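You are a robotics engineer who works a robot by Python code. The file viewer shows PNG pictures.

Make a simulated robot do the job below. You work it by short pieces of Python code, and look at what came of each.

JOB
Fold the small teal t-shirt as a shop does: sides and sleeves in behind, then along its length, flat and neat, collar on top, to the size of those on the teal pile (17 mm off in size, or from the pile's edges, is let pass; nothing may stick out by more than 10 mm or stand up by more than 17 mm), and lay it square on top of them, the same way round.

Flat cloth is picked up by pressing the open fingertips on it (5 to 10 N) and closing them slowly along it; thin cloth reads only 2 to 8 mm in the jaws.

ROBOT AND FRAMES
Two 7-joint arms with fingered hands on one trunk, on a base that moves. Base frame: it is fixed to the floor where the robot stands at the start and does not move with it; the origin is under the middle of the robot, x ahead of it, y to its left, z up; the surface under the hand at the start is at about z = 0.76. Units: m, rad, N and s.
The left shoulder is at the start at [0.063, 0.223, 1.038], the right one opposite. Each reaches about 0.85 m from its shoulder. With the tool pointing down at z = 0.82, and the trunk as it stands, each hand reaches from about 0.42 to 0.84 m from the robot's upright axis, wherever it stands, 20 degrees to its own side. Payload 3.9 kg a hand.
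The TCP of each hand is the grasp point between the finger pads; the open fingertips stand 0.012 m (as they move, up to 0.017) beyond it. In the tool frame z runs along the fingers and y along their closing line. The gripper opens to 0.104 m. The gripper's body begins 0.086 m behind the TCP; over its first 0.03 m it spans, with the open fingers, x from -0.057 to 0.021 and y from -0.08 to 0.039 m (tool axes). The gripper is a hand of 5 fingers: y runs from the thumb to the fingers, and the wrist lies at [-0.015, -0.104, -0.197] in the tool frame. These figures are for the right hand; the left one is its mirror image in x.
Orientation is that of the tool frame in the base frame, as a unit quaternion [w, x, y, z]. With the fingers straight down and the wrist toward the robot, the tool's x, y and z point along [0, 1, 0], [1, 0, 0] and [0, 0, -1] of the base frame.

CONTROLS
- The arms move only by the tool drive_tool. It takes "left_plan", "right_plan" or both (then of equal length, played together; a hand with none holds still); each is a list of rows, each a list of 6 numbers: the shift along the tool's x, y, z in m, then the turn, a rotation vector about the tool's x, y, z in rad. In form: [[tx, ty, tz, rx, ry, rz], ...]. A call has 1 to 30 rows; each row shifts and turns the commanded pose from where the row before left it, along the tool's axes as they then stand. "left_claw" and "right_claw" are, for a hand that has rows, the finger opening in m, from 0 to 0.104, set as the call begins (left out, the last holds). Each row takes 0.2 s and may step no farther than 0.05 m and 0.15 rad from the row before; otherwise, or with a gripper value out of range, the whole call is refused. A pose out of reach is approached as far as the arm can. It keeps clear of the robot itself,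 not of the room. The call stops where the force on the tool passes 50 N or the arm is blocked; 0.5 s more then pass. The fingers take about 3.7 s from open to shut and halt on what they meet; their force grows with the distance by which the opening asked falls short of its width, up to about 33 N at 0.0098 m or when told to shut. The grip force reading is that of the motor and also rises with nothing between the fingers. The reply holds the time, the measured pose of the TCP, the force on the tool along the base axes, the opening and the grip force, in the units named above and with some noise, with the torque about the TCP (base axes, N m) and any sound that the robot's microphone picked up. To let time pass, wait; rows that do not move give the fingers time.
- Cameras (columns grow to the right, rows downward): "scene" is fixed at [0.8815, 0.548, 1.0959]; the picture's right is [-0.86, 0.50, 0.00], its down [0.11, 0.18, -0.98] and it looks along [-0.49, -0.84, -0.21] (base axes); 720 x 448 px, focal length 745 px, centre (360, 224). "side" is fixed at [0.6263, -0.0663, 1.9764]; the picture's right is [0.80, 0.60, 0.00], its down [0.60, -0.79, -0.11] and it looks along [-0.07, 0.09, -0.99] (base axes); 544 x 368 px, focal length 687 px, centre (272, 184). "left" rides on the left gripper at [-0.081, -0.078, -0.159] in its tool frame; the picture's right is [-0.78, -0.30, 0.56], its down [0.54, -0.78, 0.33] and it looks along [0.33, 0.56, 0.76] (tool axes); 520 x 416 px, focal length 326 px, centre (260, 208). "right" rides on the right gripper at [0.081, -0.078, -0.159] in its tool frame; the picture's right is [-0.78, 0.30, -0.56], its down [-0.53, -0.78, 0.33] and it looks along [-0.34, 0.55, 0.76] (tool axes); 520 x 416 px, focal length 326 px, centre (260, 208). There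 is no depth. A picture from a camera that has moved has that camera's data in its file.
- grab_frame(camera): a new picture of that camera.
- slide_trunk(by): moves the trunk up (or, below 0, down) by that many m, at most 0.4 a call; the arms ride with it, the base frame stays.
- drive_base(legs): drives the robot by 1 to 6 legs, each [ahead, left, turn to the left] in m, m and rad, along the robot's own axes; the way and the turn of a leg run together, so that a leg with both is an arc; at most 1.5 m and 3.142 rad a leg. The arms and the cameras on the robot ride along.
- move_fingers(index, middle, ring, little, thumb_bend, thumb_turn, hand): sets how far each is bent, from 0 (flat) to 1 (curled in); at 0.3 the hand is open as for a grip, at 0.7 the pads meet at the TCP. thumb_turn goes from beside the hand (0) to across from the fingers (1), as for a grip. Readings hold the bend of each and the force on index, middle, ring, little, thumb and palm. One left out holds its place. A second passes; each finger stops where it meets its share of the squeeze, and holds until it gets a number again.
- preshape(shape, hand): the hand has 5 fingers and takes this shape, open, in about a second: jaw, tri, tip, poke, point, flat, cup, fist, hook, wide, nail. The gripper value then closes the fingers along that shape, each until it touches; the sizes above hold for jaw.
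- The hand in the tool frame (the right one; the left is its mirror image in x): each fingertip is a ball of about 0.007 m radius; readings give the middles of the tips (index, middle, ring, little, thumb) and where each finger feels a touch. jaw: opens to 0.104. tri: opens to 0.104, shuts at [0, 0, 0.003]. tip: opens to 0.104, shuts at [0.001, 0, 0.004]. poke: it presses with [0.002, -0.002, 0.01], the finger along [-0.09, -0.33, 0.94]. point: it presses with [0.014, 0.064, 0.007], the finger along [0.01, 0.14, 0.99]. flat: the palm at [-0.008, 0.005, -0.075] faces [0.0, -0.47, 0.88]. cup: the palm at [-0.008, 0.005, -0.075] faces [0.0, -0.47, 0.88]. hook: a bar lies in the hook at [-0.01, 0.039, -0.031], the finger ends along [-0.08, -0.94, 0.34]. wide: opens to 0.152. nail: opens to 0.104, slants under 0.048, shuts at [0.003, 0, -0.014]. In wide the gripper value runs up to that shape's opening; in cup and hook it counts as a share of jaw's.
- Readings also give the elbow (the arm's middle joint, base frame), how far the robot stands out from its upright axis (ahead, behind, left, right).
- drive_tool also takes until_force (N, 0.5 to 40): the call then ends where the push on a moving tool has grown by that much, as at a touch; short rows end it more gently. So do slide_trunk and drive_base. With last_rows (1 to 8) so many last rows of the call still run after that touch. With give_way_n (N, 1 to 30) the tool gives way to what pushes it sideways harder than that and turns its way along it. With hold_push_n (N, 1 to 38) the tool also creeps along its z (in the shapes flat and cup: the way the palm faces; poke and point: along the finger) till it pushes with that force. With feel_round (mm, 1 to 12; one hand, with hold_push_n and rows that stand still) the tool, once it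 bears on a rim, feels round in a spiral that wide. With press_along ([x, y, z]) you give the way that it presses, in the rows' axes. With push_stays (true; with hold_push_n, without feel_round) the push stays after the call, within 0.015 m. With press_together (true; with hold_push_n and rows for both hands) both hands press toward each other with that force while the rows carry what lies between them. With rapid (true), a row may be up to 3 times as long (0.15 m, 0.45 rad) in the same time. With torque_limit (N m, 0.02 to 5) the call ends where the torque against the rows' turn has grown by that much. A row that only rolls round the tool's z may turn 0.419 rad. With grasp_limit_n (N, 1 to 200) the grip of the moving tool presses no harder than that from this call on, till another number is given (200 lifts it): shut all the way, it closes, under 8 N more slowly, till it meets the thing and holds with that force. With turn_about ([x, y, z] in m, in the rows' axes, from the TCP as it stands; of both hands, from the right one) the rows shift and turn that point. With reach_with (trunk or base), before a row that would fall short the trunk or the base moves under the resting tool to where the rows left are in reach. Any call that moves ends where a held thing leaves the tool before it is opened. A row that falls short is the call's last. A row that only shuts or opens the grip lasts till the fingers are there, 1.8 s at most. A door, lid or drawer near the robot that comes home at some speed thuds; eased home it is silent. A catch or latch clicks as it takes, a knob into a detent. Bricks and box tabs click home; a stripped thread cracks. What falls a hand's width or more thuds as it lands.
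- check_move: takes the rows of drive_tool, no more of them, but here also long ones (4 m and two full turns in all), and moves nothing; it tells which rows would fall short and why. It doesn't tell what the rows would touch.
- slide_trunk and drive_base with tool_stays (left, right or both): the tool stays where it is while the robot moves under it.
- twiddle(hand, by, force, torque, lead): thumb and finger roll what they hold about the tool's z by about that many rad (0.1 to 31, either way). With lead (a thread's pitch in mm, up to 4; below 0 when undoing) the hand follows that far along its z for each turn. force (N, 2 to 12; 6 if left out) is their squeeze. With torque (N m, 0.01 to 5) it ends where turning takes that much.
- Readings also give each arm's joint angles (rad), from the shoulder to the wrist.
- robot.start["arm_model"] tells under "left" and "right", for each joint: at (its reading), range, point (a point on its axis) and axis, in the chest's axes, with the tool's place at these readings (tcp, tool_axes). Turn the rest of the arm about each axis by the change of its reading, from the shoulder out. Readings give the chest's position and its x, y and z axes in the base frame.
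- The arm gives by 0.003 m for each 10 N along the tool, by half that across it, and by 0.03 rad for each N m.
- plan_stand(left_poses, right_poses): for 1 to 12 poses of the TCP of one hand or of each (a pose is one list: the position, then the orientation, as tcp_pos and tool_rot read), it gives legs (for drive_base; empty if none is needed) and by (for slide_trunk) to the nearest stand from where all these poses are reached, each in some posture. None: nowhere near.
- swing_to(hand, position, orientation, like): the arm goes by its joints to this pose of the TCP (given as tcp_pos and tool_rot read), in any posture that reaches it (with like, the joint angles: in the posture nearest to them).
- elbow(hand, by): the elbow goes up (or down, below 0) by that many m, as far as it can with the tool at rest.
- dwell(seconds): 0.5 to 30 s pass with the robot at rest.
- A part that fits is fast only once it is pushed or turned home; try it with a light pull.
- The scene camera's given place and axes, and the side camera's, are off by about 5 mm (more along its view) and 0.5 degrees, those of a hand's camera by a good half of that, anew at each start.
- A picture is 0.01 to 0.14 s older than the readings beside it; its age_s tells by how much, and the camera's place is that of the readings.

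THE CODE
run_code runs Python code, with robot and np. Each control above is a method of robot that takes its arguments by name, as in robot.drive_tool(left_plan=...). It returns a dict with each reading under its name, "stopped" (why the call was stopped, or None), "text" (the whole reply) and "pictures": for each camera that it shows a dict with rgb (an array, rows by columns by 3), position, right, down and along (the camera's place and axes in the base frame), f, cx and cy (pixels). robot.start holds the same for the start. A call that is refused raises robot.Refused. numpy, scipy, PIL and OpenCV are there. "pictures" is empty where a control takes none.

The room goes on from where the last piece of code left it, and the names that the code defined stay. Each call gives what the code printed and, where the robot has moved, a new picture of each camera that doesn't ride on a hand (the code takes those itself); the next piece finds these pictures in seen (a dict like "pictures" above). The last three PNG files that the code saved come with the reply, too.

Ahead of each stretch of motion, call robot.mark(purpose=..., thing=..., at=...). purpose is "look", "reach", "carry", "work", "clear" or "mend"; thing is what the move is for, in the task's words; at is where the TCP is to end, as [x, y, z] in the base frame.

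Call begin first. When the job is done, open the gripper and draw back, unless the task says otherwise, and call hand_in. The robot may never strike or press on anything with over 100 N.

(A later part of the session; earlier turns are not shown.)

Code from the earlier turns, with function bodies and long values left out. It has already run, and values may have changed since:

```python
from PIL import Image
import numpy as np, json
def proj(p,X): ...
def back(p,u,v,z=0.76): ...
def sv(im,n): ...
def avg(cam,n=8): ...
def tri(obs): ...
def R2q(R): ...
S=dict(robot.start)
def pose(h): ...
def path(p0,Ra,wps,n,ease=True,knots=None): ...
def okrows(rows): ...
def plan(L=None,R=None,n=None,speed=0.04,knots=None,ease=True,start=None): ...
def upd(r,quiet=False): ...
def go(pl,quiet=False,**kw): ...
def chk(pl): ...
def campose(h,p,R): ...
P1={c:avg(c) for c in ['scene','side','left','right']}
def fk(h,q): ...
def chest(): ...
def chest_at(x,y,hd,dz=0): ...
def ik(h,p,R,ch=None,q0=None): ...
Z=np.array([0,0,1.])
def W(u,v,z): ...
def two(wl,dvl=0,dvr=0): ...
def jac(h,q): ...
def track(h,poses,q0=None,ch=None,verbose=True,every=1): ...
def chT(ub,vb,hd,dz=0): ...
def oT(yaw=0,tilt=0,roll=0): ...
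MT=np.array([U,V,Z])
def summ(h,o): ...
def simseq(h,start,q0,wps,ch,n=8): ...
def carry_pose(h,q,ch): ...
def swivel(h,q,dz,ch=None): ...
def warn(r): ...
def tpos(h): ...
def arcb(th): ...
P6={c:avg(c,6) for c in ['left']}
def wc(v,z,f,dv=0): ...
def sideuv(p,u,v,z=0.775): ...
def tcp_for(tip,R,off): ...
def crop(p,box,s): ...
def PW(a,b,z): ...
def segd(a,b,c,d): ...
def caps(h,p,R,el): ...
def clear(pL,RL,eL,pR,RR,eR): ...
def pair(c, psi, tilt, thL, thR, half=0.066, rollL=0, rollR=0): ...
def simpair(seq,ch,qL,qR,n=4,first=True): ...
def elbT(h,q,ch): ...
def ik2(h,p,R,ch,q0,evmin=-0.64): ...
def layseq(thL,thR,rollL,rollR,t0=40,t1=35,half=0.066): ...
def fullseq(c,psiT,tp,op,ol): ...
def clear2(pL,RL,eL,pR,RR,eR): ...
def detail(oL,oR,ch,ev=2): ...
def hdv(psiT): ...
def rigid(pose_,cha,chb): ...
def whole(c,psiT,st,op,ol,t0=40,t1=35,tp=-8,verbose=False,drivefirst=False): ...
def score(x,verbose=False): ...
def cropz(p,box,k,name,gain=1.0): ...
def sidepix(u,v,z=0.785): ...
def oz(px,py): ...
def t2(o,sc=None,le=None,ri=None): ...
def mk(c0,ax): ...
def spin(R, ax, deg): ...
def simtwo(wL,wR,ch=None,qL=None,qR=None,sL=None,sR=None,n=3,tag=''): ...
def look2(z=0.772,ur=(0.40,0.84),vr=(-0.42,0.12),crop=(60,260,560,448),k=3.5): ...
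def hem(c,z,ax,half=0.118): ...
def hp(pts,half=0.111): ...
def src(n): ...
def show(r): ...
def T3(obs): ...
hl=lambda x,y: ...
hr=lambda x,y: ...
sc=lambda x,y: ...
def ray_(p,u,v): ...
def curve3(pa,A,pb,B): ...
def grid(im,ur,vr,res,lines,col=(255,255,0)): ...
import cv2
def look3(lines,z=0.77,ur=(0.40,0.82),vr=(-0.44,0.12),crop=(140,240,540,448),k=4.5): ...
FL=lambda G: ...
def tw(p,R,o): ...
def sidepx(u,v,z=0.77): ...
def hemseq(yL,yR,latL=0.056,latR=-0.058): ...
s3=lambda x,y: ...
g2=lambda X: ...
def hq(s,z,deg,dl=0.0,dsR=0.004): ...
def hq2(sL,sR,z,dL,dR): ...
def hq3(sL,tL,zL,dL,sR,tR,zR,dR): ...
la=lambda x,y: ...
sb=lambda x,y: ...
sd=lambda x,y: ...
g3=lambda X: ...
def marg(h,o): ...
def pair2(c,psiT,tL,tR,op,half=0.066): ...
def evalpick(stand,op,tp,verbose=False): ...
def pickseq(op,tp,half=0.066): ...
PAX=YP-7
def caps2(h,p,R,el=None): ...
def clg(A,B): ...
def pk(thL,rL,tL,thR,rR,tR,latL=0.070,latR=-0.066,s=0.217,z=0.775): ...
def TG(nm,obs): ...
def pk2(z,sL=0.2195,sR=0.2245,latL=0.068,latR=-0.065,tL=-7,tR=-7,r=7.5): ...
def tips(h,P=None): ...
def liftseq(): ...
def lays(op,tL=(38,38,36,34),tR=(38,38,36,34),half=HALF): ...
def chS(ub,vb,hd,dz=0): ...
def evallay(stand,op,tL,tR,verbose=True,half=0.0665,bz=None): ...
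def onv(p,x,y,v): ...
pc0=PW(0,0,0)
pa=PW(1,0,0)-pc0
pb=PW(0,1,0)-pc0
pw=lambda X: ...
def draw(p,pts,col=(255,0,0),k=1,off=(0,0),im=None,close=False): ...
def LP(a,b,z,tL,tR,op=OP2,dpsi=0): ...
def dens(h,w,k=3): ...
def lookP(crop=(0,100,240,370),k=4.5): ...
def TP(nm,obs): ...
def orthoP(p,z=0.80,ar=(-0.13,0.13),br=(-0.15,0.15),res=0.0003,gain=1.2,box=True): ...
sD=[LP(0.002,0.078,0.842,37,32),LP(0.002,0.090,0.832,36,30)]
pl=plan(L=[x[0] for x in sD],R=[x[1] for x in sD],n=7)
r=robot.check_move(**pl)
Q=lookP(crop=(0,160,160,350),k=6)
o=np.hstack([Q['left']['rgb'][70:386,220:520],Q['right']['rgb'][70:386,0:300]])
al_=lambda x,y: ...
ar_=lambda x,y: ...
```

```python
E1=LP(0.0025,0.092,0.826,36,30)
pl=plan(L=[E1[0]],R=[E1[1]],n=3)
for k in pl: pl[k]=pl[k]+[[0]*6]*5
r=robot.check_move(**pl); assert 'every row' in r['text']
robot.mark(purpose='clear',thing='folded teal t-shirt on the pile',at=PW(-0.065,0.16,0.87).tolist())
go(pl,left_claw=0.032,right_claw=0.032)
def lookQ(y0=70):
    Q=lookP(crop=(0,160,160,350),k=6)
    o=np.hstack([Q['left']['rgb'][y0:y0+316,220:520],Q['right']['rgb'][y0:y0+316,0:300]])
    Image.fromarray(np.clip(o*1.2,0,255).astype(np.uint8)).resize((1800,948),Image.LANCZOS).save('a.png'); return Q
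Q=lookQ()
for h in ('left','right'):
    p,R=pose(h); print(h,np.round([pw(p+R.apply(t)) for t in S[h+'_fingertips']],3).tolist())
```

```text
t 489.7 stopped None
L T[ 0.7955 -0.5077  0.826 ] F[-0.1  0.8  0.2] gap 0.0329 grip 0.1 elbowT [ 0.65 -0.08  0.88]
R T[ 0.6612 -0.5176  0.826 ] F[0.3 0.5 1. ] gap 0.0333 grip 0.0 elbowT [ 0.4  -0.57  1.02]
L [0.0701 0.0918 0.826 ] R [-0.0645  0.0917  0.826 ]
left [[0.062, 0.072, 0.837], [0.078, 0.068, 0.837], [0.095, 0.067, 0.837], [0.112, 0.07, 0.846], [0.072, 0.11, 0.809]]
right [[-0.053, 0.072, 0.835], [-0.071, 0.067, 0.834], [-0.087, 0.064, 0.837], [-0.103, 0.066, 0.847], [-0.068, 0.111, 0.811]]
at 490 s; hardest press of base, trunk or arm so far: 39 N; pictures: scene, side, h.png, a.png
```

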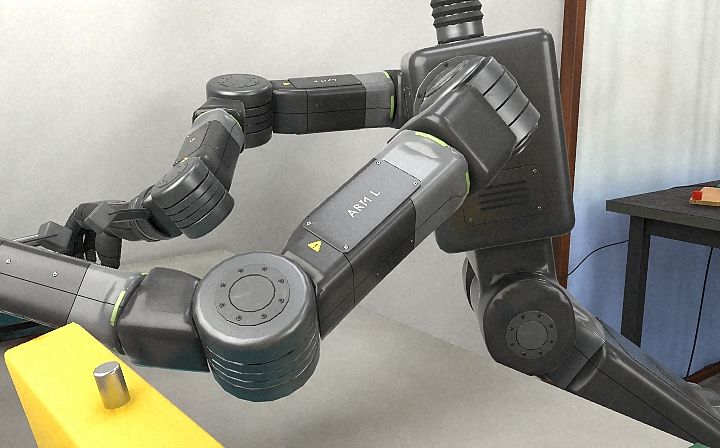

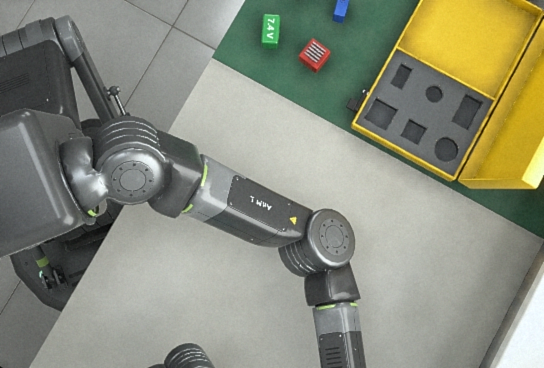

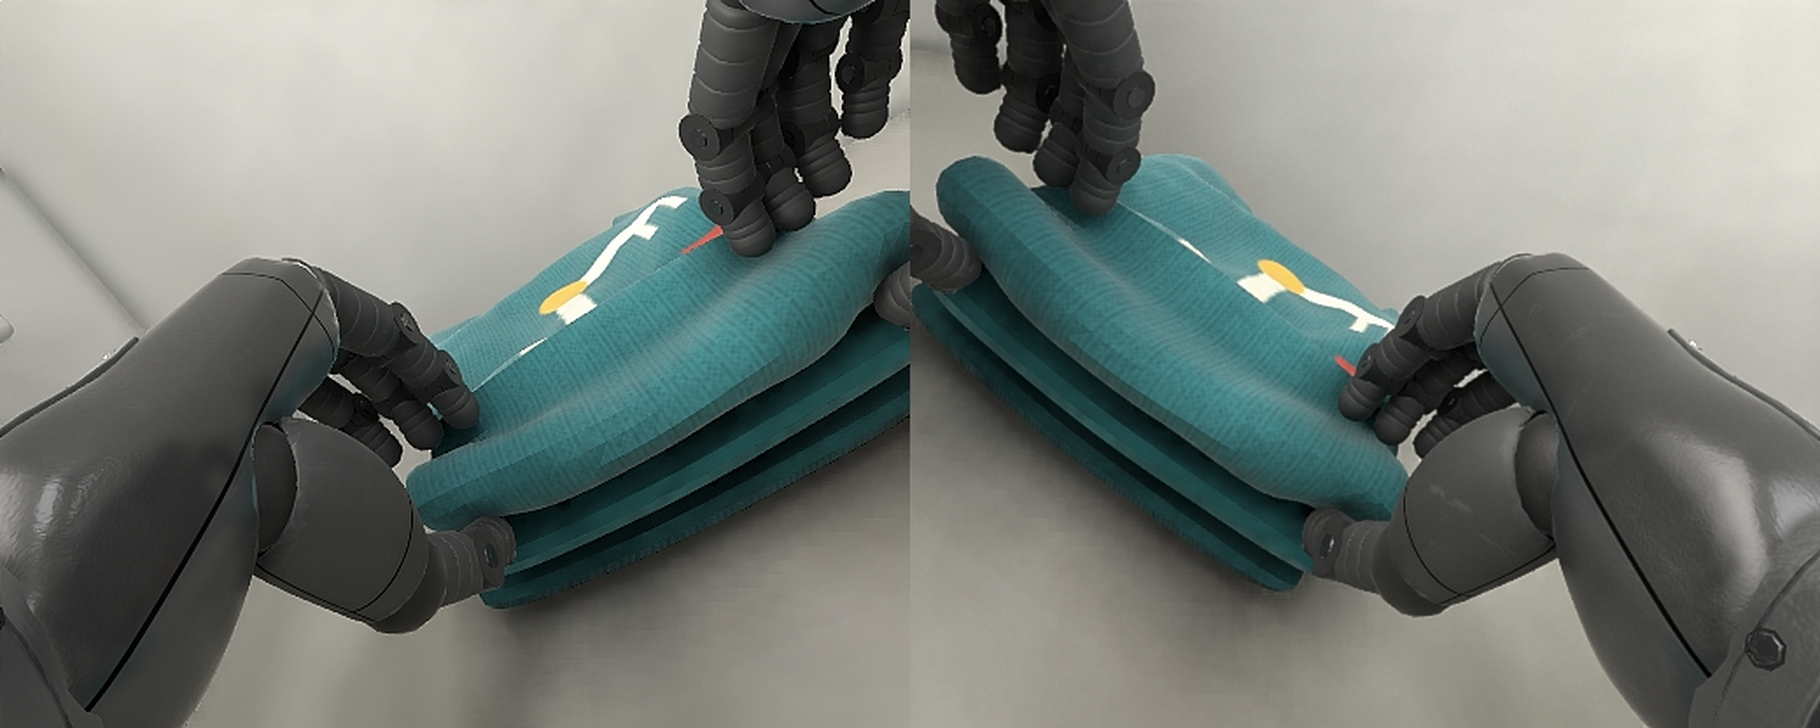

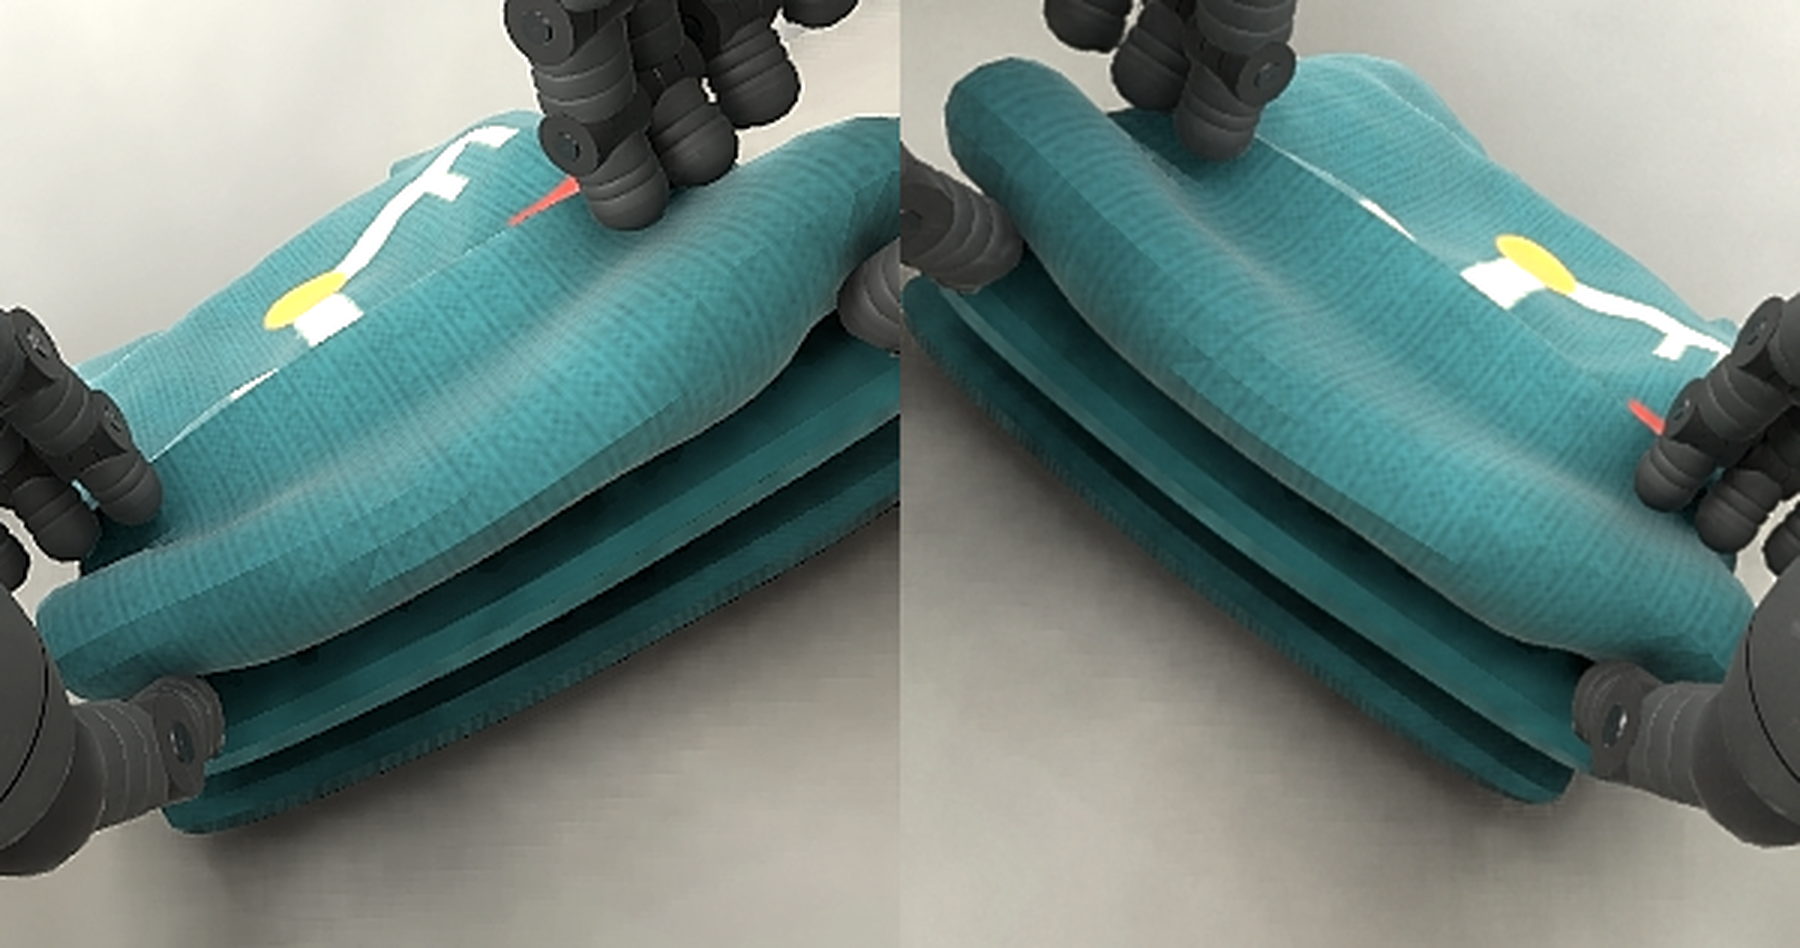

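```python
def cam_at(h,P):
    p,R=P; m=1 if h=='right' else -1
    c=Q[h]; p0,Rn=pose(h); T=(R*Rn.inv())
    return dict(position=p+T.apply(c['position']-p0),right=T.apply(c['right']),down=T.apply(c['down']),along=T.apply(c['along']),f=c['f'],cx=c['cx'],cy=c['cy'])
def preview(PL,PR,name='b.png'):
    ims=[]
    for h,P in (('left',PL),('right',PR)):
        c=cam_at(h,P); im=Q[h]['rgb'].copy()
        for z,col in ((0.825,(255,0,0)),(0.76,(0,0,255))):
            draw(c,[PW(a,b,z) for a,b in [(-0.087,0.113),(0.087,0.113),(0.087,-0.109),(-0.087,-0.109)]],col=col,im=im,close=True)
        ims.append(im); print(h,'cam',np.round(pw(c['position']),3))
    sv(np.hstack(ims),name)
w1=LP(0.0025,0.116,0.828,35,29)
w2=(( PW(0.078,0.145,0.855),oT(PAX-6,27,-8)),(PW(-0.075,0.14,0.855),oT(PAX+18,22,4)))
w3=((PW(0.115,0.085,0.93),oT(PAX-14,2,-10)),(PW(-0.115,0.085,0.93),oT(PAX+36,0,10)))
simtwo([w1[0],w2[0],w3[0]],[w1[1],w2[1],w3[1]],n=4)
preview(*w3)
pl=plan(L=[w1[0],w2[0],w3[0]],R=[w1[1],w2[1],w3[1]],n=16,knots=[0,0.25,0.5,1])
r=robot.check_move(**pl); print(r['text'].split('left fingertips')[0][:500])
```

```text
cl -0.003 cam cam at 3 
     l err 0.000 minmargin j6 0.44 q4min 0.48 elb zmin 0.884 (u 0.65) v[-0.23,-0.04] [ 1.8  0.4 -1.   0.5  1.7 -1.6 -0.9] 
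     r err 0.000 minmargin j6 0.00 q4min 1.30 elb zmin 1.025 (u 0.40) v[-0.71,-0.55] [ 1.9  0.2 -1.4  1.8  1.  -1.7  1.8]
left cam [0.085 0.18  1.097]
right cam [-0.118  0.179  1.1  ]
every row is in reach
at 490 s; hardest press of base, trunk or arm so far: 39 N; pictures: scene, side, b.png
```

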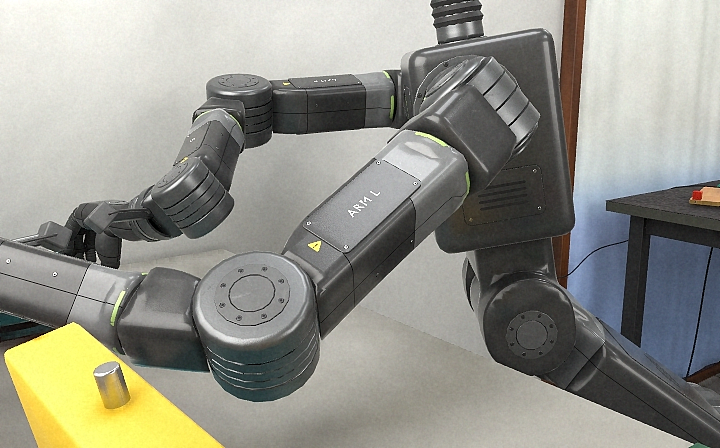

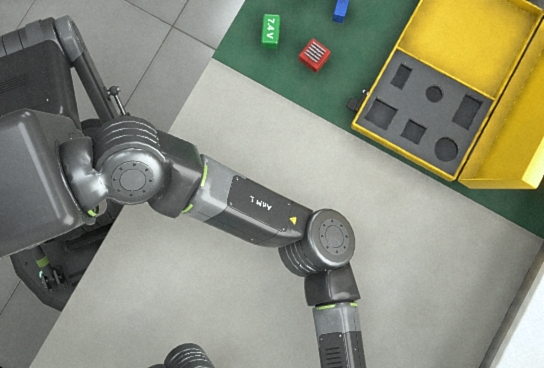

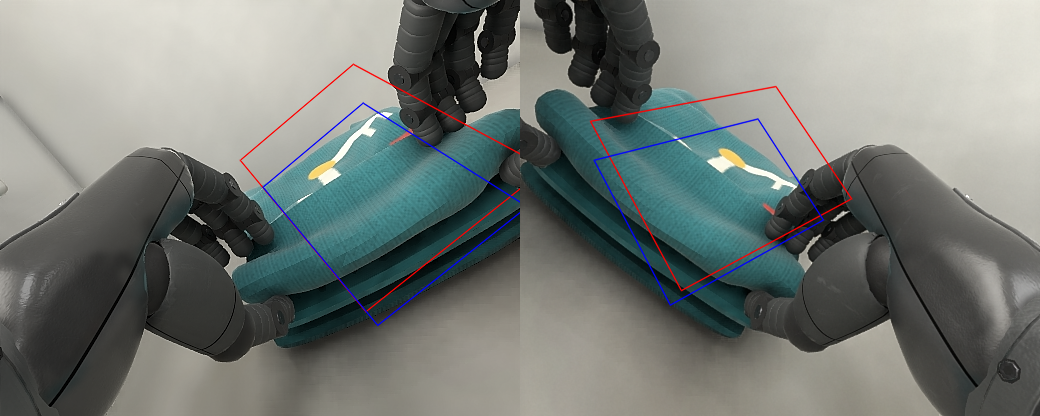

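```python
for R3 in [(PW(-0.09,0.13,0.915),oT(PAX+25,8,4)),(PW(-0.085,0.12,0.915),oT(PAX+22,6,2)),(PW(-0.075,0.13,0.92),oT(PAX+28,2,0))]:
    w3=((PW(0.105,0.115,0.925),oT(PAX-20,5,-8)),R3)
    simtwo([w1[0],w2[0],w3[0]],[w1[1],w2[1],w3[1]],n=4)
    o,_,_=simseq('right',pose('right'),np.array(S['right_joint angles']),[w1[1],w2[1],w3[1]],chest(),3); print(np.round([MT@x[2][3] for x in o],2).tolist())
w3=((PW(0.105,0.115,0.925),oT(PAX-20,5,-8)),(PW(-0.09,0.13,0.915),oT(PAX+25,8,4)))
preview(*w3)
```

```text
cl -0.003 cam cam at 3 
     l err 0.000 minmargin j6 0.43 q4min 0.76 elb zmin 0.884 (u 0.65) v[-0.18,-0.04] [ 1.7  0.5 -1.   0.8  1.8 -1.6 -0.9] 
     r err 0.000 minmargin j6 0.00 q4min 1.30 elb zmin 1.025 (u 0.40) v[-0.63,-0.55] [ 1.9 -0.1 -1.5  1.6  0.9 -1.9  2. ]
[[0.4, -0.56, 1.03], [0.4, -0.56, 1.03], [0.41, -0.55, 1.03], [0.4, -0.56, 1.04], [0.4, -0.57, 1.05], [0.4, -0.58, 1.05], [0.39, -0.6, 1.06], [0.38, -0.61, 1.07], [0.37, -0.63, 1.08]]
 cl -0.003 cam cam at 3 
     l err 0.000 minmargin j6 0.43 q4min 0.76 elb zmin 0.884 (u 0.65) v[-0.18,-0.04] [ 1.7  0.5 -1.   0.8  1.8 -1.6 -0.9] 
     r err 0.000 minmargin j6 0.00 q4min 1.30 elb zmin 1.025 (u 0.40) v[-0.62,-0.55] [ 1.9 -0.1 -1.5  1.5  1.  -1.9  1.9]
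[[0.4, -0.56, 1.03], [0.4, -0.56, 1.03], [0.41, -0.55, 1.03], [0.4, -0.56, 1.04], [0.4, -0.57, 1.05], [0.4, -0.58, 1.05], [0.39, -0.59, 1.06], [0.38, -0.61, 1.07], [0.37, -0.62, 1.08]]
 cl -0.003 cam cam at 3 
     l err 0.000 minmargin j6 0.43 q4min 0.76 elb zmin 0.884 (u 0.65) v[-0.18,-0.04] [ 1.7  0.5 -1.   0.8  1.8 -1.6 -0.9] 
     r err 0.000 minmargin j6 0.00 q4min 1.30 elb zmin 1.025 (u 0.40) v[-0.62,-0.55] [ 1.9 -0.1 -1.5  1.5  1.  -1.9  1.8]
[[0.4, -0.56, 1.03], [0.4, -0.56, 1.03], [0.41, -0.55, 1.03], [0.4, -0.56, 1.04], [0.4, -0.57, 1.05], [0.4, -0.58, 1.05], [0.39, -0.59, 1.07], [0.38, -0.61, 1.08], [0.38, -0.62, 1.09]]
left cam [0.083 0.222 1.085]
right cam [-0.068  0.25   1.066]
at 490 s; hardest press of base, trunk or arm so far: 39 N; pictures: b.png
```

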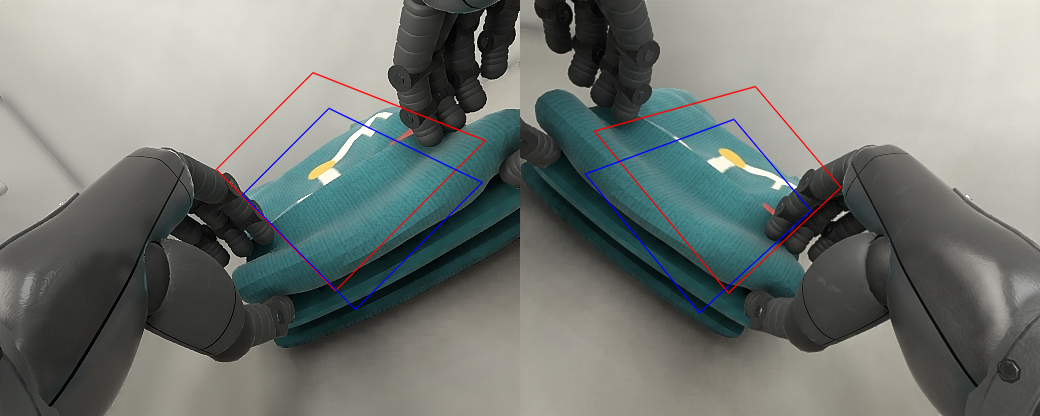

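```python
w3=((PW(0.115,0.11,0.925),oT(PAX-19,5,-8)),(PW(-0.102,0.125,0.915),oT(PAX+25,8,4)))
pl=plan(L=[w1[0],w2[0],w3[0]],R=[w1[1],w2[1],w3[1]],n=15,knots=[0,0.27,0.52,1])
r=robot.check_move(**pl); print(r['text'].split('left fingertips')[0][:500]); assert 'every row' in r['text']
robot.mark(purpose='clear',thing='folded teal t-shirt on the pile',at=w3[1][0].tolist())
go(pl)
def lookT(bl=(190,40,500,330),br=(40,50,350,340),z=0.826):
    global al_,ar_
    Q={c:avg(c,6) for c in ['scene','left','right']}
    cropz(Q['scene'],(0,220,160,360),7,'c.png',1.4)
    o=np.hstack([Q['left']['rgb'][bl[1]:bl[3],bl[0]:bl[2]],Q['right']['rgb'][br[1]:br[3],br[0]:br[2]]]); w=bl[2]-bl[0]
    Image.fromarray(np.clip(o*1.2,0,255).astype(np.uint8)).resize((o.shape[1]*3,o.shape[0]*3),Image.LANCZOS).save('a.png')
    al_=lambda x,y:(Q['left'],bl[0]+(x+0.5)/3-0.5,bl[1]+(y+0.5)/3-0.5); ar_=lambda x,y:(Q['right'],br[0]+(x-3*w+0.5)/3-0.5,br[1]+(y+0.5)/3-0.5)
    sv(np.hstack([orthoP(Q['left'],z=z),orthoP(Q['right'],z=z)]),'b.png'); return Q
Q=lookT()
```

```text
every row is in reach

t 493.3 stopped None
L T[ 0.8389 -0.4856  0.9253] F[ 0.   0.9 -0.2] gap 0.0329 grip 0.1 elbowT [ 0.68 -0.19  1.03]
R T[ 0.6207 -0.4868  0.9149] F[0.3 0.4 1. ] gap 0.0333 grip 0.0 elbowT [ 0.36 -0.64  1.1 ]
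at 493 s; hardest press of base, trunk or arm so far: 39 N; pictures: scene, side, c.png, a.png, b.png
```

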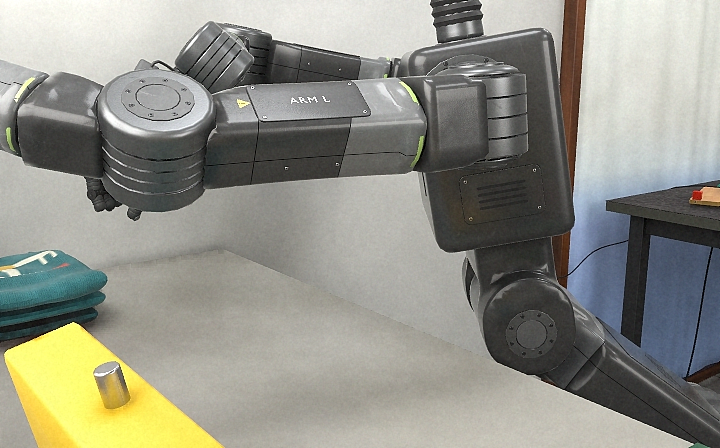

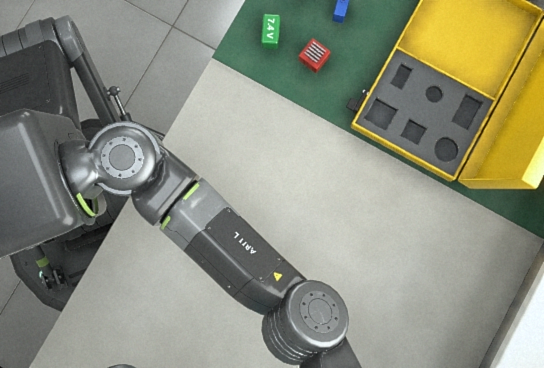

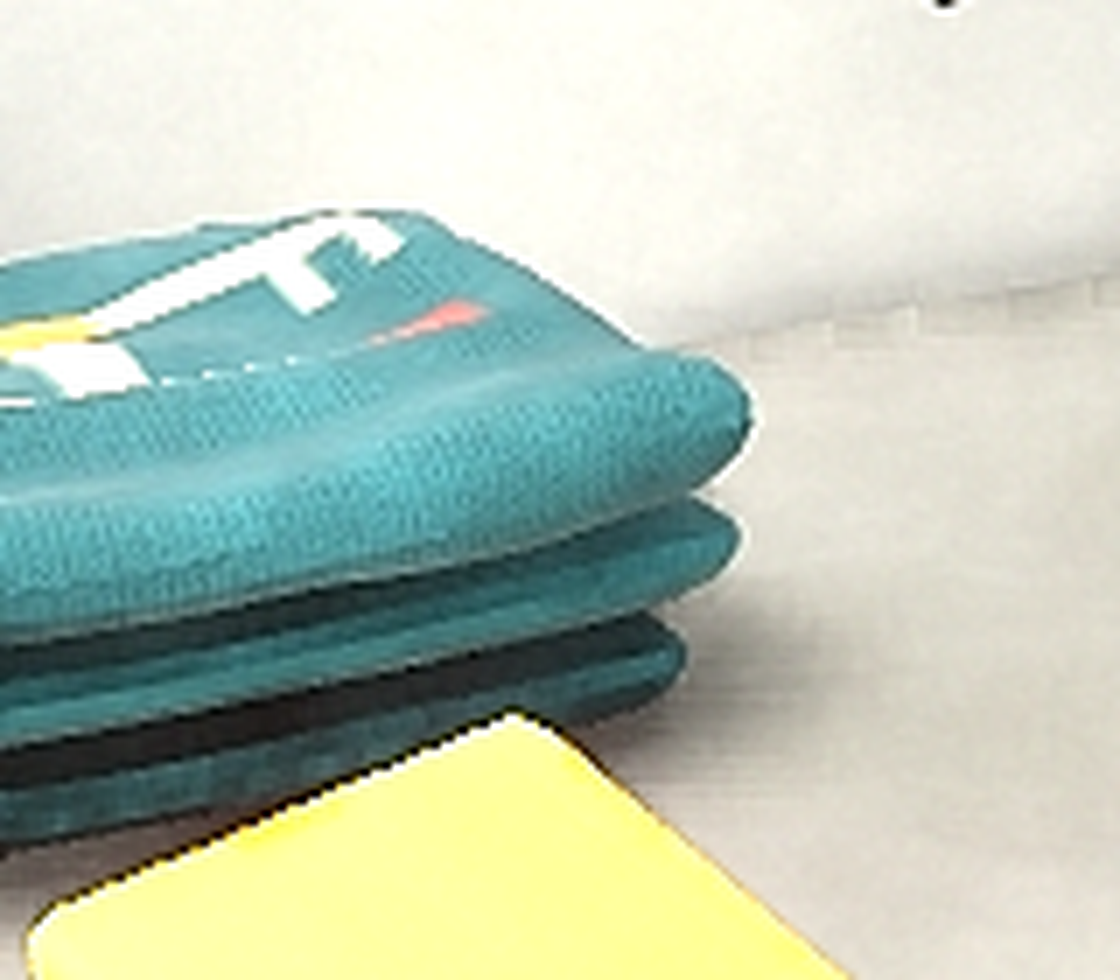

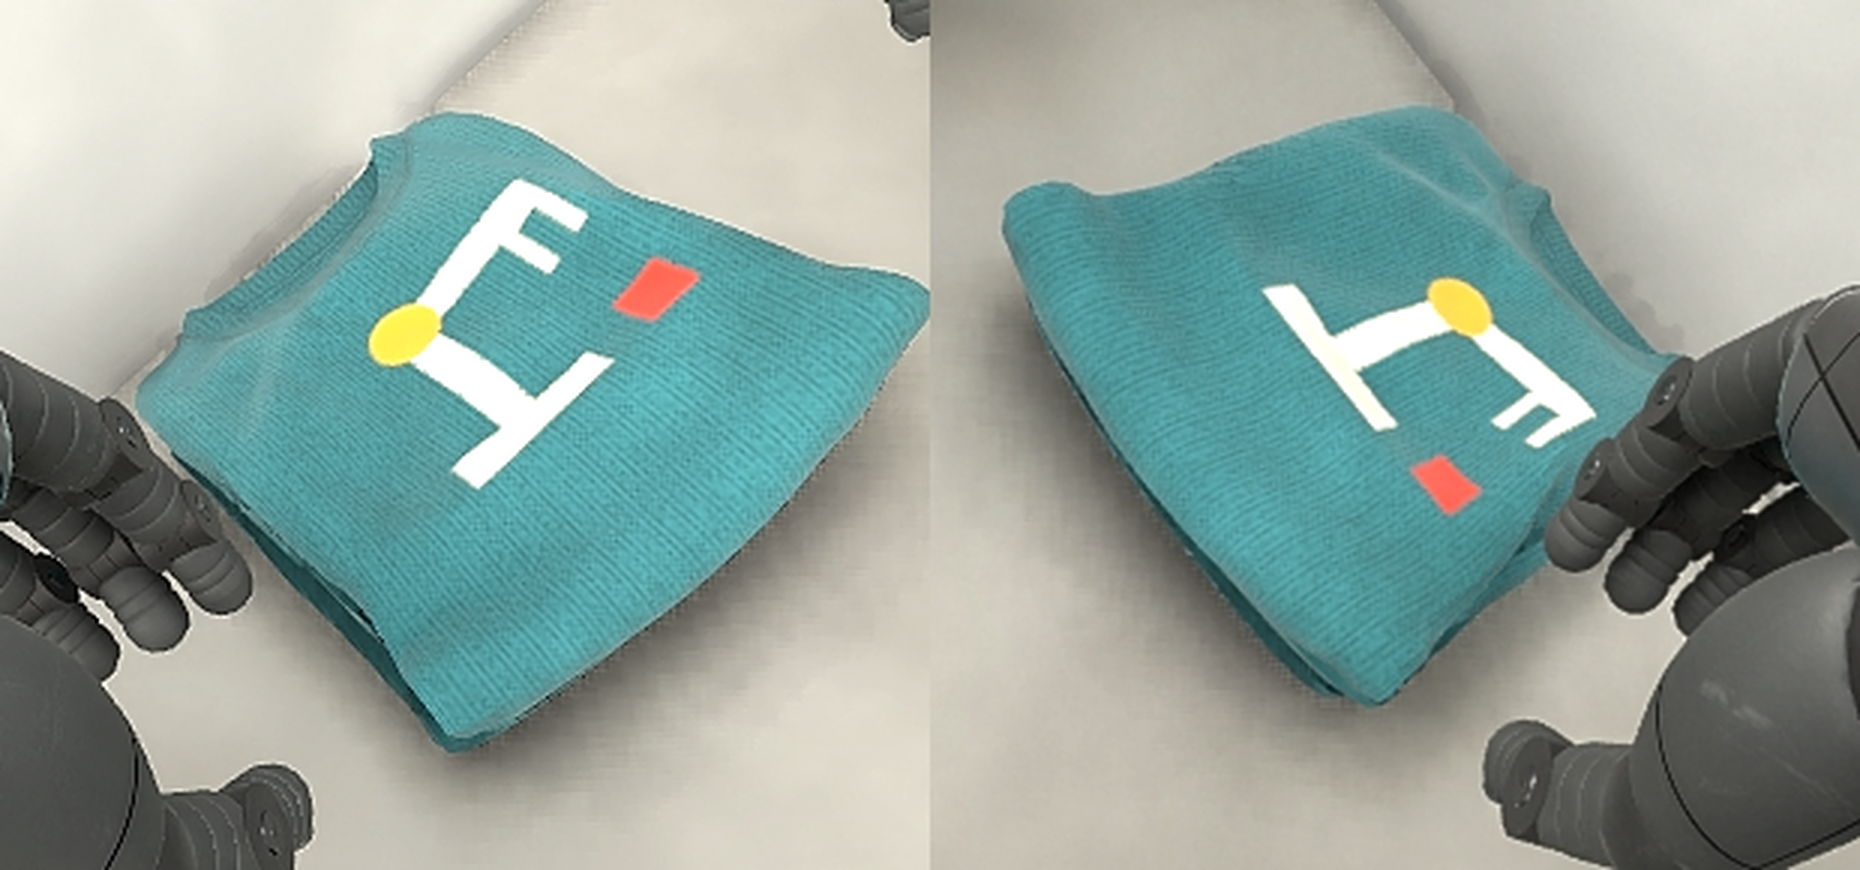

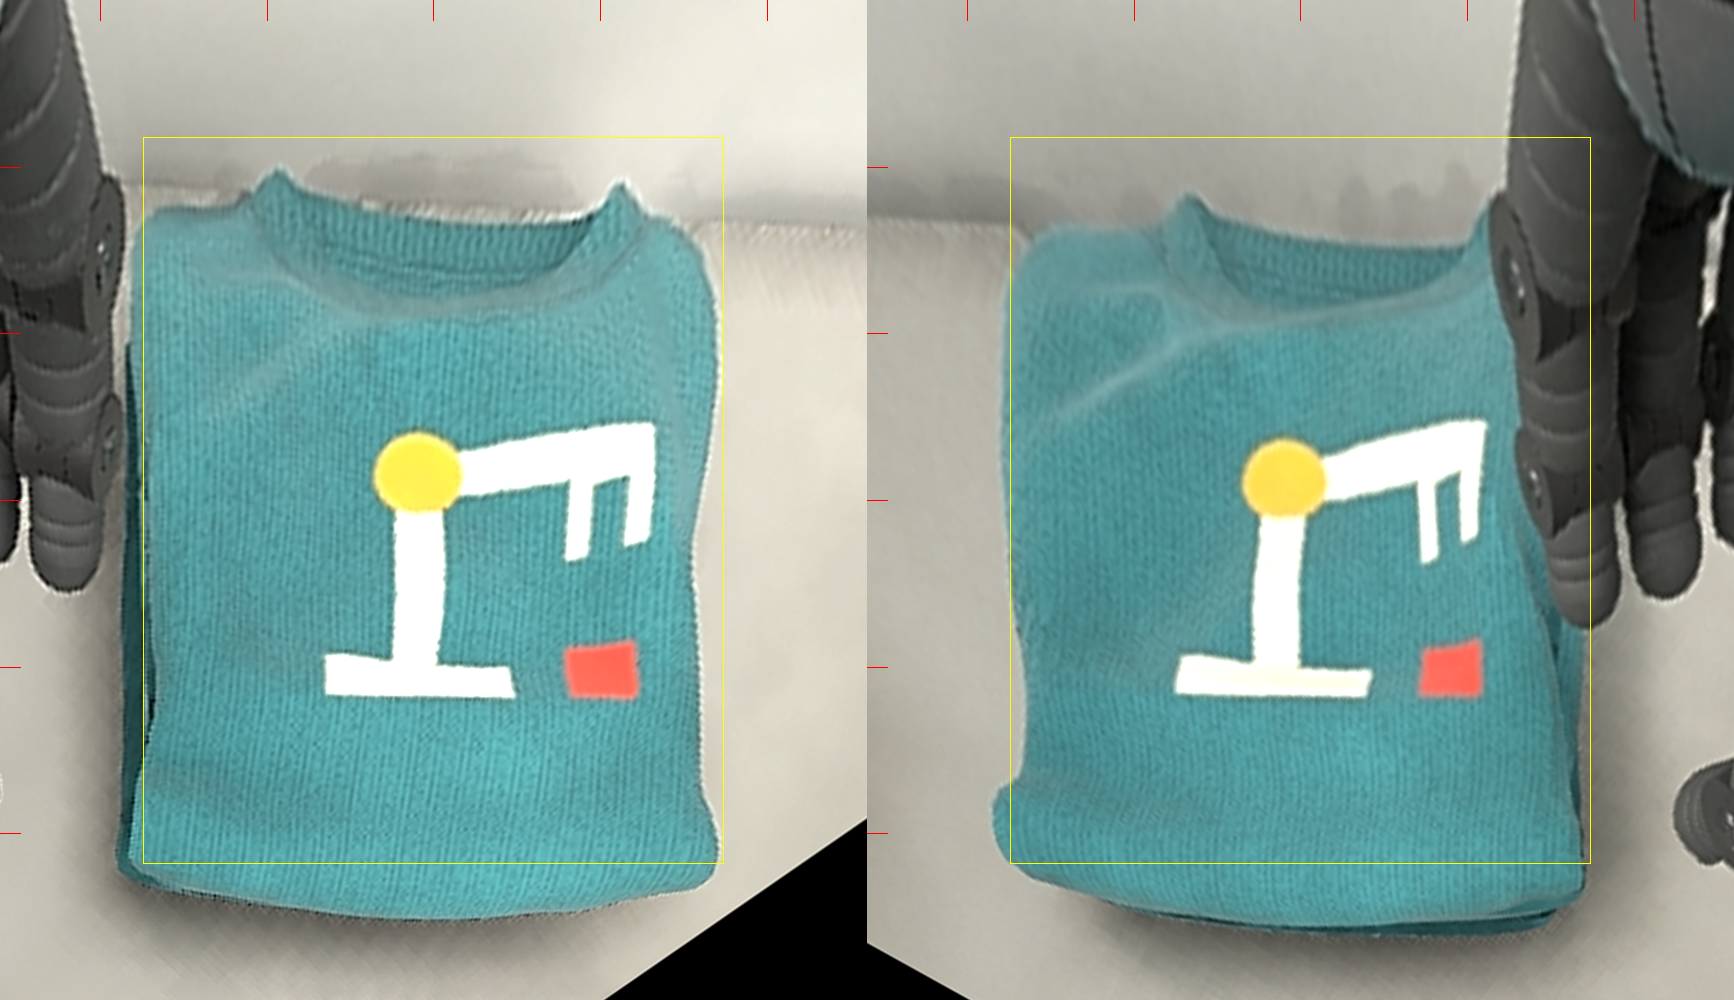

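```python
F={'far tip':((190,311),(1545,187)),'near tip':((374,140),(1680,354)),'circle':((405,335),(1460,307)),'arm corner':((519,179),(1597,414)),'claw2':((587,215),(1540,447)),'claw1':((552,273),(1494,421)),
 'red a':((656,257),(1481,491)),'red b':((699,277),(1450,516)),'red c':((655,322),(1411,472)),'red d':((613,304),(1440,456)),'bar n1':((587,352),(1397,426)),'bar n2':((613,361),(1379,431)),'bar f1':((452,469),(1294,284)),'bar f2':((475,489),(1263,289))}
for k,(l,r_) in F.items(): TP(k,[al_(*l),ar_(*r_)])
Qs={c:avg(c,16) for c in ('left','right')}
```

```text
far tip pile [ 0.0432 -0.1152  0.8107] [[0.4, 0.6], [0.6, -0.4]]
near tip pile [-0.0555 -0.0913  0.8257] [[0.7, 1.2], [1.1, -0.7]]
circle pile [ 0.0046 -0.0065  0.8256] [[0.3, 0.4], [0.4, -0.2]]
arm corner pile [-0.0572 -0.0081  0.8407] [[0.1, 0.1], [0.1, -0.0]]
claw2 pile [-0.0551  0.0237  0.841 ] [[0.1, 0.1], [0.0, -0.0]]
claw1 pile [-0.0379  0.0224  0.8307] [[-0.0, -0.1], [-0.1, 0.1]]
red a pile [-0.055   0.0496  0.8352] [[0.2, 0.2], [0.2, -0.1]]
red b pile [-0.0556  0.0643  0.8341] [[0.1, 0.1], [0.1, -0.1]]
red c pile [-0.0377  0.0639  0.8327] [[0.1, 0.1], [0.1, -0.0]]
red d pile [-0.0379  0.048   0.8298] [[0.5, 0.7], [0.8, -0.4]]
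bar n1 pile [-0.0219  0.0515  0.8268] [[0.3, 0.4], [0.4, -0.2]]
bar n2 pile [-0.0216  0.0625  0.8315] [[-0.0, -0.1], [-0.1, 0.1]]
bar f1 pile [0.0334 0.0497 0.8304] [[0.2, 0.2], [0.2, -0.1]]
bar f2 pile [0.0345 0.0619 0.8325] [[0.2, 0.3], [0.3, -0.1]]
at 493 s; hardest press of base, trunk or arm so far: 39 N; pictures: none, as the robot has not moved
```

```python
from scipy import ndimage as ndi
import matplotlib; matplotlib.use('Agg'); import matplotlib.pyplot as plt
def hmap(A,B,ar=(-0.11,0.11),br=(-0.13,0.14),res=0.001,zs=np.arange(0.795,0.866,0.001),sig=4.5,db=0.0,p1=0.012,p2=0.25):
    a=np.arange(ar[1],ar[0],-res); b=np.arange(br[0],br[1],res); Aa,Bb=np.meshgrid(a,b)
    def pre(c):
        g=c['rgb'].astype(np.float32); g=np.log(g[...,1]*0.6+g[...,2]*0.4+5); return (cv2.GaussianBlur(g,(0,0),0.5)-cv2.GaussianBlur(g,(0,0),3)).astype(np.float32)
    gA,gB=pre(A),pre(B); C=[]
    for z in zs:
        X=pc0+Aa[...,None]*pa+Bb[...,None]*pb+z*Z
        qa=proj(A,X+db/2*pb).astype(np.float32); qb=proj(B,X-db/2*pb).astype(np.float32)
        i1=cv2.remap(gA,qa[...,0],qa[...,1],cv2.INTER_CUBIC); i2=cv2.remap(gB,qb[...,0],qb[...,1],cv2.INTER_CUBIC)
        G=lambda x:cv2.GaussianBlur(x,(0,0),sig)
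        m1,m2=G(i1),G(i2); C.append((G(i1*i2)-m1*m2)/np.sqrt((G(i1*i1)-m1*m1+2e-6)*(G(i2*i2)-m2*m2+2e-6)))
    C=1-np.array(C).transpose(1,2,0)
    def agg(C):
        L=np.empty_like(C); L[0]=C[0]
        for i in range(1,len(C)):
            pv=L[i-1]; m=pv.min(-1,keepdims=True); t=np.minimum(pv,m+p2*8)
            for d,c in ((1,p1*8),(2,p1*30)):
                t[:,d:]=np.minimum(t[:,d:],pv[:,:-d]+c); t[:,:-d]=np.minimum(t[:,:-d],pv[:,d:]+c)
            L[i]=C[i]+t-m
        return L
    T=agg(C)+agg(C[::-1])[::-1]+agg(C.transpose(1,0,2)).transpose(1,0,2)+agg(C.transpose(1,0,2)[::-1])[::-1].transpose(1,0,2)
    k=T.argmin(-1); Hh=zs[k]; sc_=1-np.take_along_axis(C,k[...,None],-1)[...,0]
    X=pc0+Aa[...,None]*pa+Bb[...,None]*pb+Hh[...,None]*Z; qa=proj(A,X).astype(np.float32)
    rgb=cv2.remap(A['rgb'],qa[...,0],qa[...,1],cv2.INTER_CUBIC)
    return a,b,Hh,sc_,rgb
for db in (-0.001,0,0.0005,0.001,0.002):
    a_,b_,Hh,sc_,rgb=hmap(Qs['left'],Qs['right'],db=db); m=(np.abs(a_)[None]<0.07)&(b_[:,None]>-0.06)&(b_[:,None]<0.1); print(db,sc_[m].mean())
def showh(a_,b_,Hh,sc_,rgb,name='b.png'):
    fig,ax=plt.subplots(1,3,figsize=(18,7.5)); ex=[a_[0],a_[-1],b_[-1],b_[0]]
    ax[0].imshow(rgb,extent=ex); im=ax[1].imshow(np.where(sc_>0.25,Hh,np.nan),extent=ex,cmap='turbo',vmin=0.805,vmax=0.855); plt.colorbar(im,ax=ax[1]); ax[2].imshow(sc_,extent=ex,vmin=0,vmax=1)
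    for x in ax: x.plot([-0.087,0.087,0.087,-0.087,-0.087],[-0.104,-0.104,0.113,0.113,-0.104],'k',lw=0.6)
    plt.tight_layout(); plt.savefig(name,dpi=100); plt.close()
showh(*hmap(Qs['left'],Qs['right'],db=0.0005))
```

```text
Traceback (most recent call last):
  File "code218", line 2, in <module>
    import matplotlib; matplotlib.use('Agg'); import matplotlib.pyplot as plt
    ^^^^^^^^^^^^^^^^^
ModuleNotFoundError: No module named 'matplotlib'
at 493 s; hardest press of base, trunk or arm so far: 39 N; pictures: none, as the robot has not moved
```

```python
from scipy import ndimage as ndi
def hmap(A,B,ar=(-0.11,0.11),br=(-0.13,0.14),res=0.001,zs=np.arange(0.795,0.866,0.001),sig=4.5,db=0.0,p1=0.012,p2=0.25):
    a=np.arange(ar[1],ar[0],-res); b=np.arange(br[0],br[1],res); Aa,Bb=np.meshgrid(a,b)
    def pre(c):
        g=c['rgb'].astype(np.float32); g=np.log(g[...,1]*0.6+g[...,2]*0.4+5); return (cv2.GaussianBlur(g,(0,0),0.5)-cv2.GaussianBlur(g,(0,0),3)).astype(np.float32)
    gA,gB=pre(A),pre(B); C=[]
    for z in zs:
        X=pc0+Aa[...,None]*pa+Bb[...,None]*pb+z*Z
        qa=proj(A,X+db/2*pb).astype(np.float32); qb=proj(B,X-db/2*pb).astype(np.float32)
        i1=cv2.remap(gA,qa[...,0],qa[...,1],cv2.INTER_CUBIC); i2=cv2.remap(gB,qb[...,0],qb[...,1],cv2.INTER_CUBIC)
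        G=lambda x:cv2.GaussianBlur(x,(0,0),sig)
        m1,m2=G(i1),G(i2); C.append((G(i1*i2)-m1*m2)/np.sqrt((G(i1*i1)-m1*m1+2e-6)*(G(i2*i2)-m2*m2+2e-6)))
    C=1-np.array(C).transpose(1,2,0)
    def agg(C):
        L=np.empty_like(C); L[0]=C[0]
        for i in range(1,len(C)):
            pv=L[i-1]; m=pv.min(-1,keepdims=True); t=np.minimum(pv,m+p2*16)
            for d,c in ((1,p1*8),(2,p1*30)):
                t[:,d:]=np.minimum(t[:,d:],pv[:,:-d]+c); t[:,:-d]=np.minimum(t[:,:-d],pv[:,d:]+c)
            L[i]=C[i]+t-m
        return L
    T=agg(C)+agg(C[::-1])[::-1]+agg(C.transpose(1,0,2)).transpose(1,0,2)+agg(C.transpose(1,0,2)[::-1])[::-1].transpose(1,0,2)
    k=T.argmin(-1); Hh=zs[k]; sc_=1-np.take_along_axis(C,k[...,None],-1)[...,0]
    X=pc0+Aa[...,None]*pa+Bb[...,None]*pb+Hh[...,None]*Z; qa=proj(A,X).astype(np.float32)
    rgb=cv2.remap(A['rgb'],qa[...,0],qa[...,1],cv2.INTER_CUBIC)
    return a,b,Hh,sc_,rgb
for db in (-0.001,0,0.0005,0.001,0.002):
    a_,b_,Hh,sc_,rgb=hmap(Qs['left'],Qs['right'],db=db); m=(np.abs(a_)[None]<0.07)&(b_[:,None]>-0.06)&(b_[:,None]<0.1); print(db,sc_[m].mean())
def showh(a_,b_,Hh,sc_,rgb,name='b.png',k=4):
    col=cv2.applyColorMap(np.clip((Hh-0.805)/0.05*255,0,255).astype(np.uint8),cv2.COLORMAP_TURBO)[...,::-1].copy(); col[sc_<0.25]//=3
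    up=lambda x:cv2.resize(x,None,fx=k,fy=k,interpolation=cv2.INTER_CUBIC)
    A_,B_=up(np.clip(rgb*1.2,0,255).astype(np.uint8)),up(col)
    f=lambda a,b:(int((a_[0]-a)*1000*k),int((b-b_[0])*1000*k))
    for im in (A_,B_): cv2.rectangle(im,f(0.087,-0.104),f(-0.087,0.113),(255,255,0),1)
    for a in np.arange(-0.08,0.081,0.02):
        for b in np.arange(-0.1,0.121,0.02):
            i,j=int(round((b-b_[0])*1000)),int(round((a_[0]-a)*1000)); x,y=f(a,b)
            cv2.putText(B_,'%d'%round((Hh[i,j]-0.8)*1000),(x-12,y+6),cv2.FONT_HERSHEY_SIMPLEX,0.6,(255,255,255) if sc_[i,j]<0.25 else (0,0,0),2)
    sv(np.hstack([A_,B_]),name)
HM=hmap(Qs['left'],Qs['right'],db=0.0005); showh(*HM)
```

```text
-0.001 0.54213804
0 0.466271
0.0005 0.41904348
0.001 0.39207795
0.002 0.36744013
at 493 s; hardest press of base, trunk or arm so far: 39 N; pictures: b.png
```

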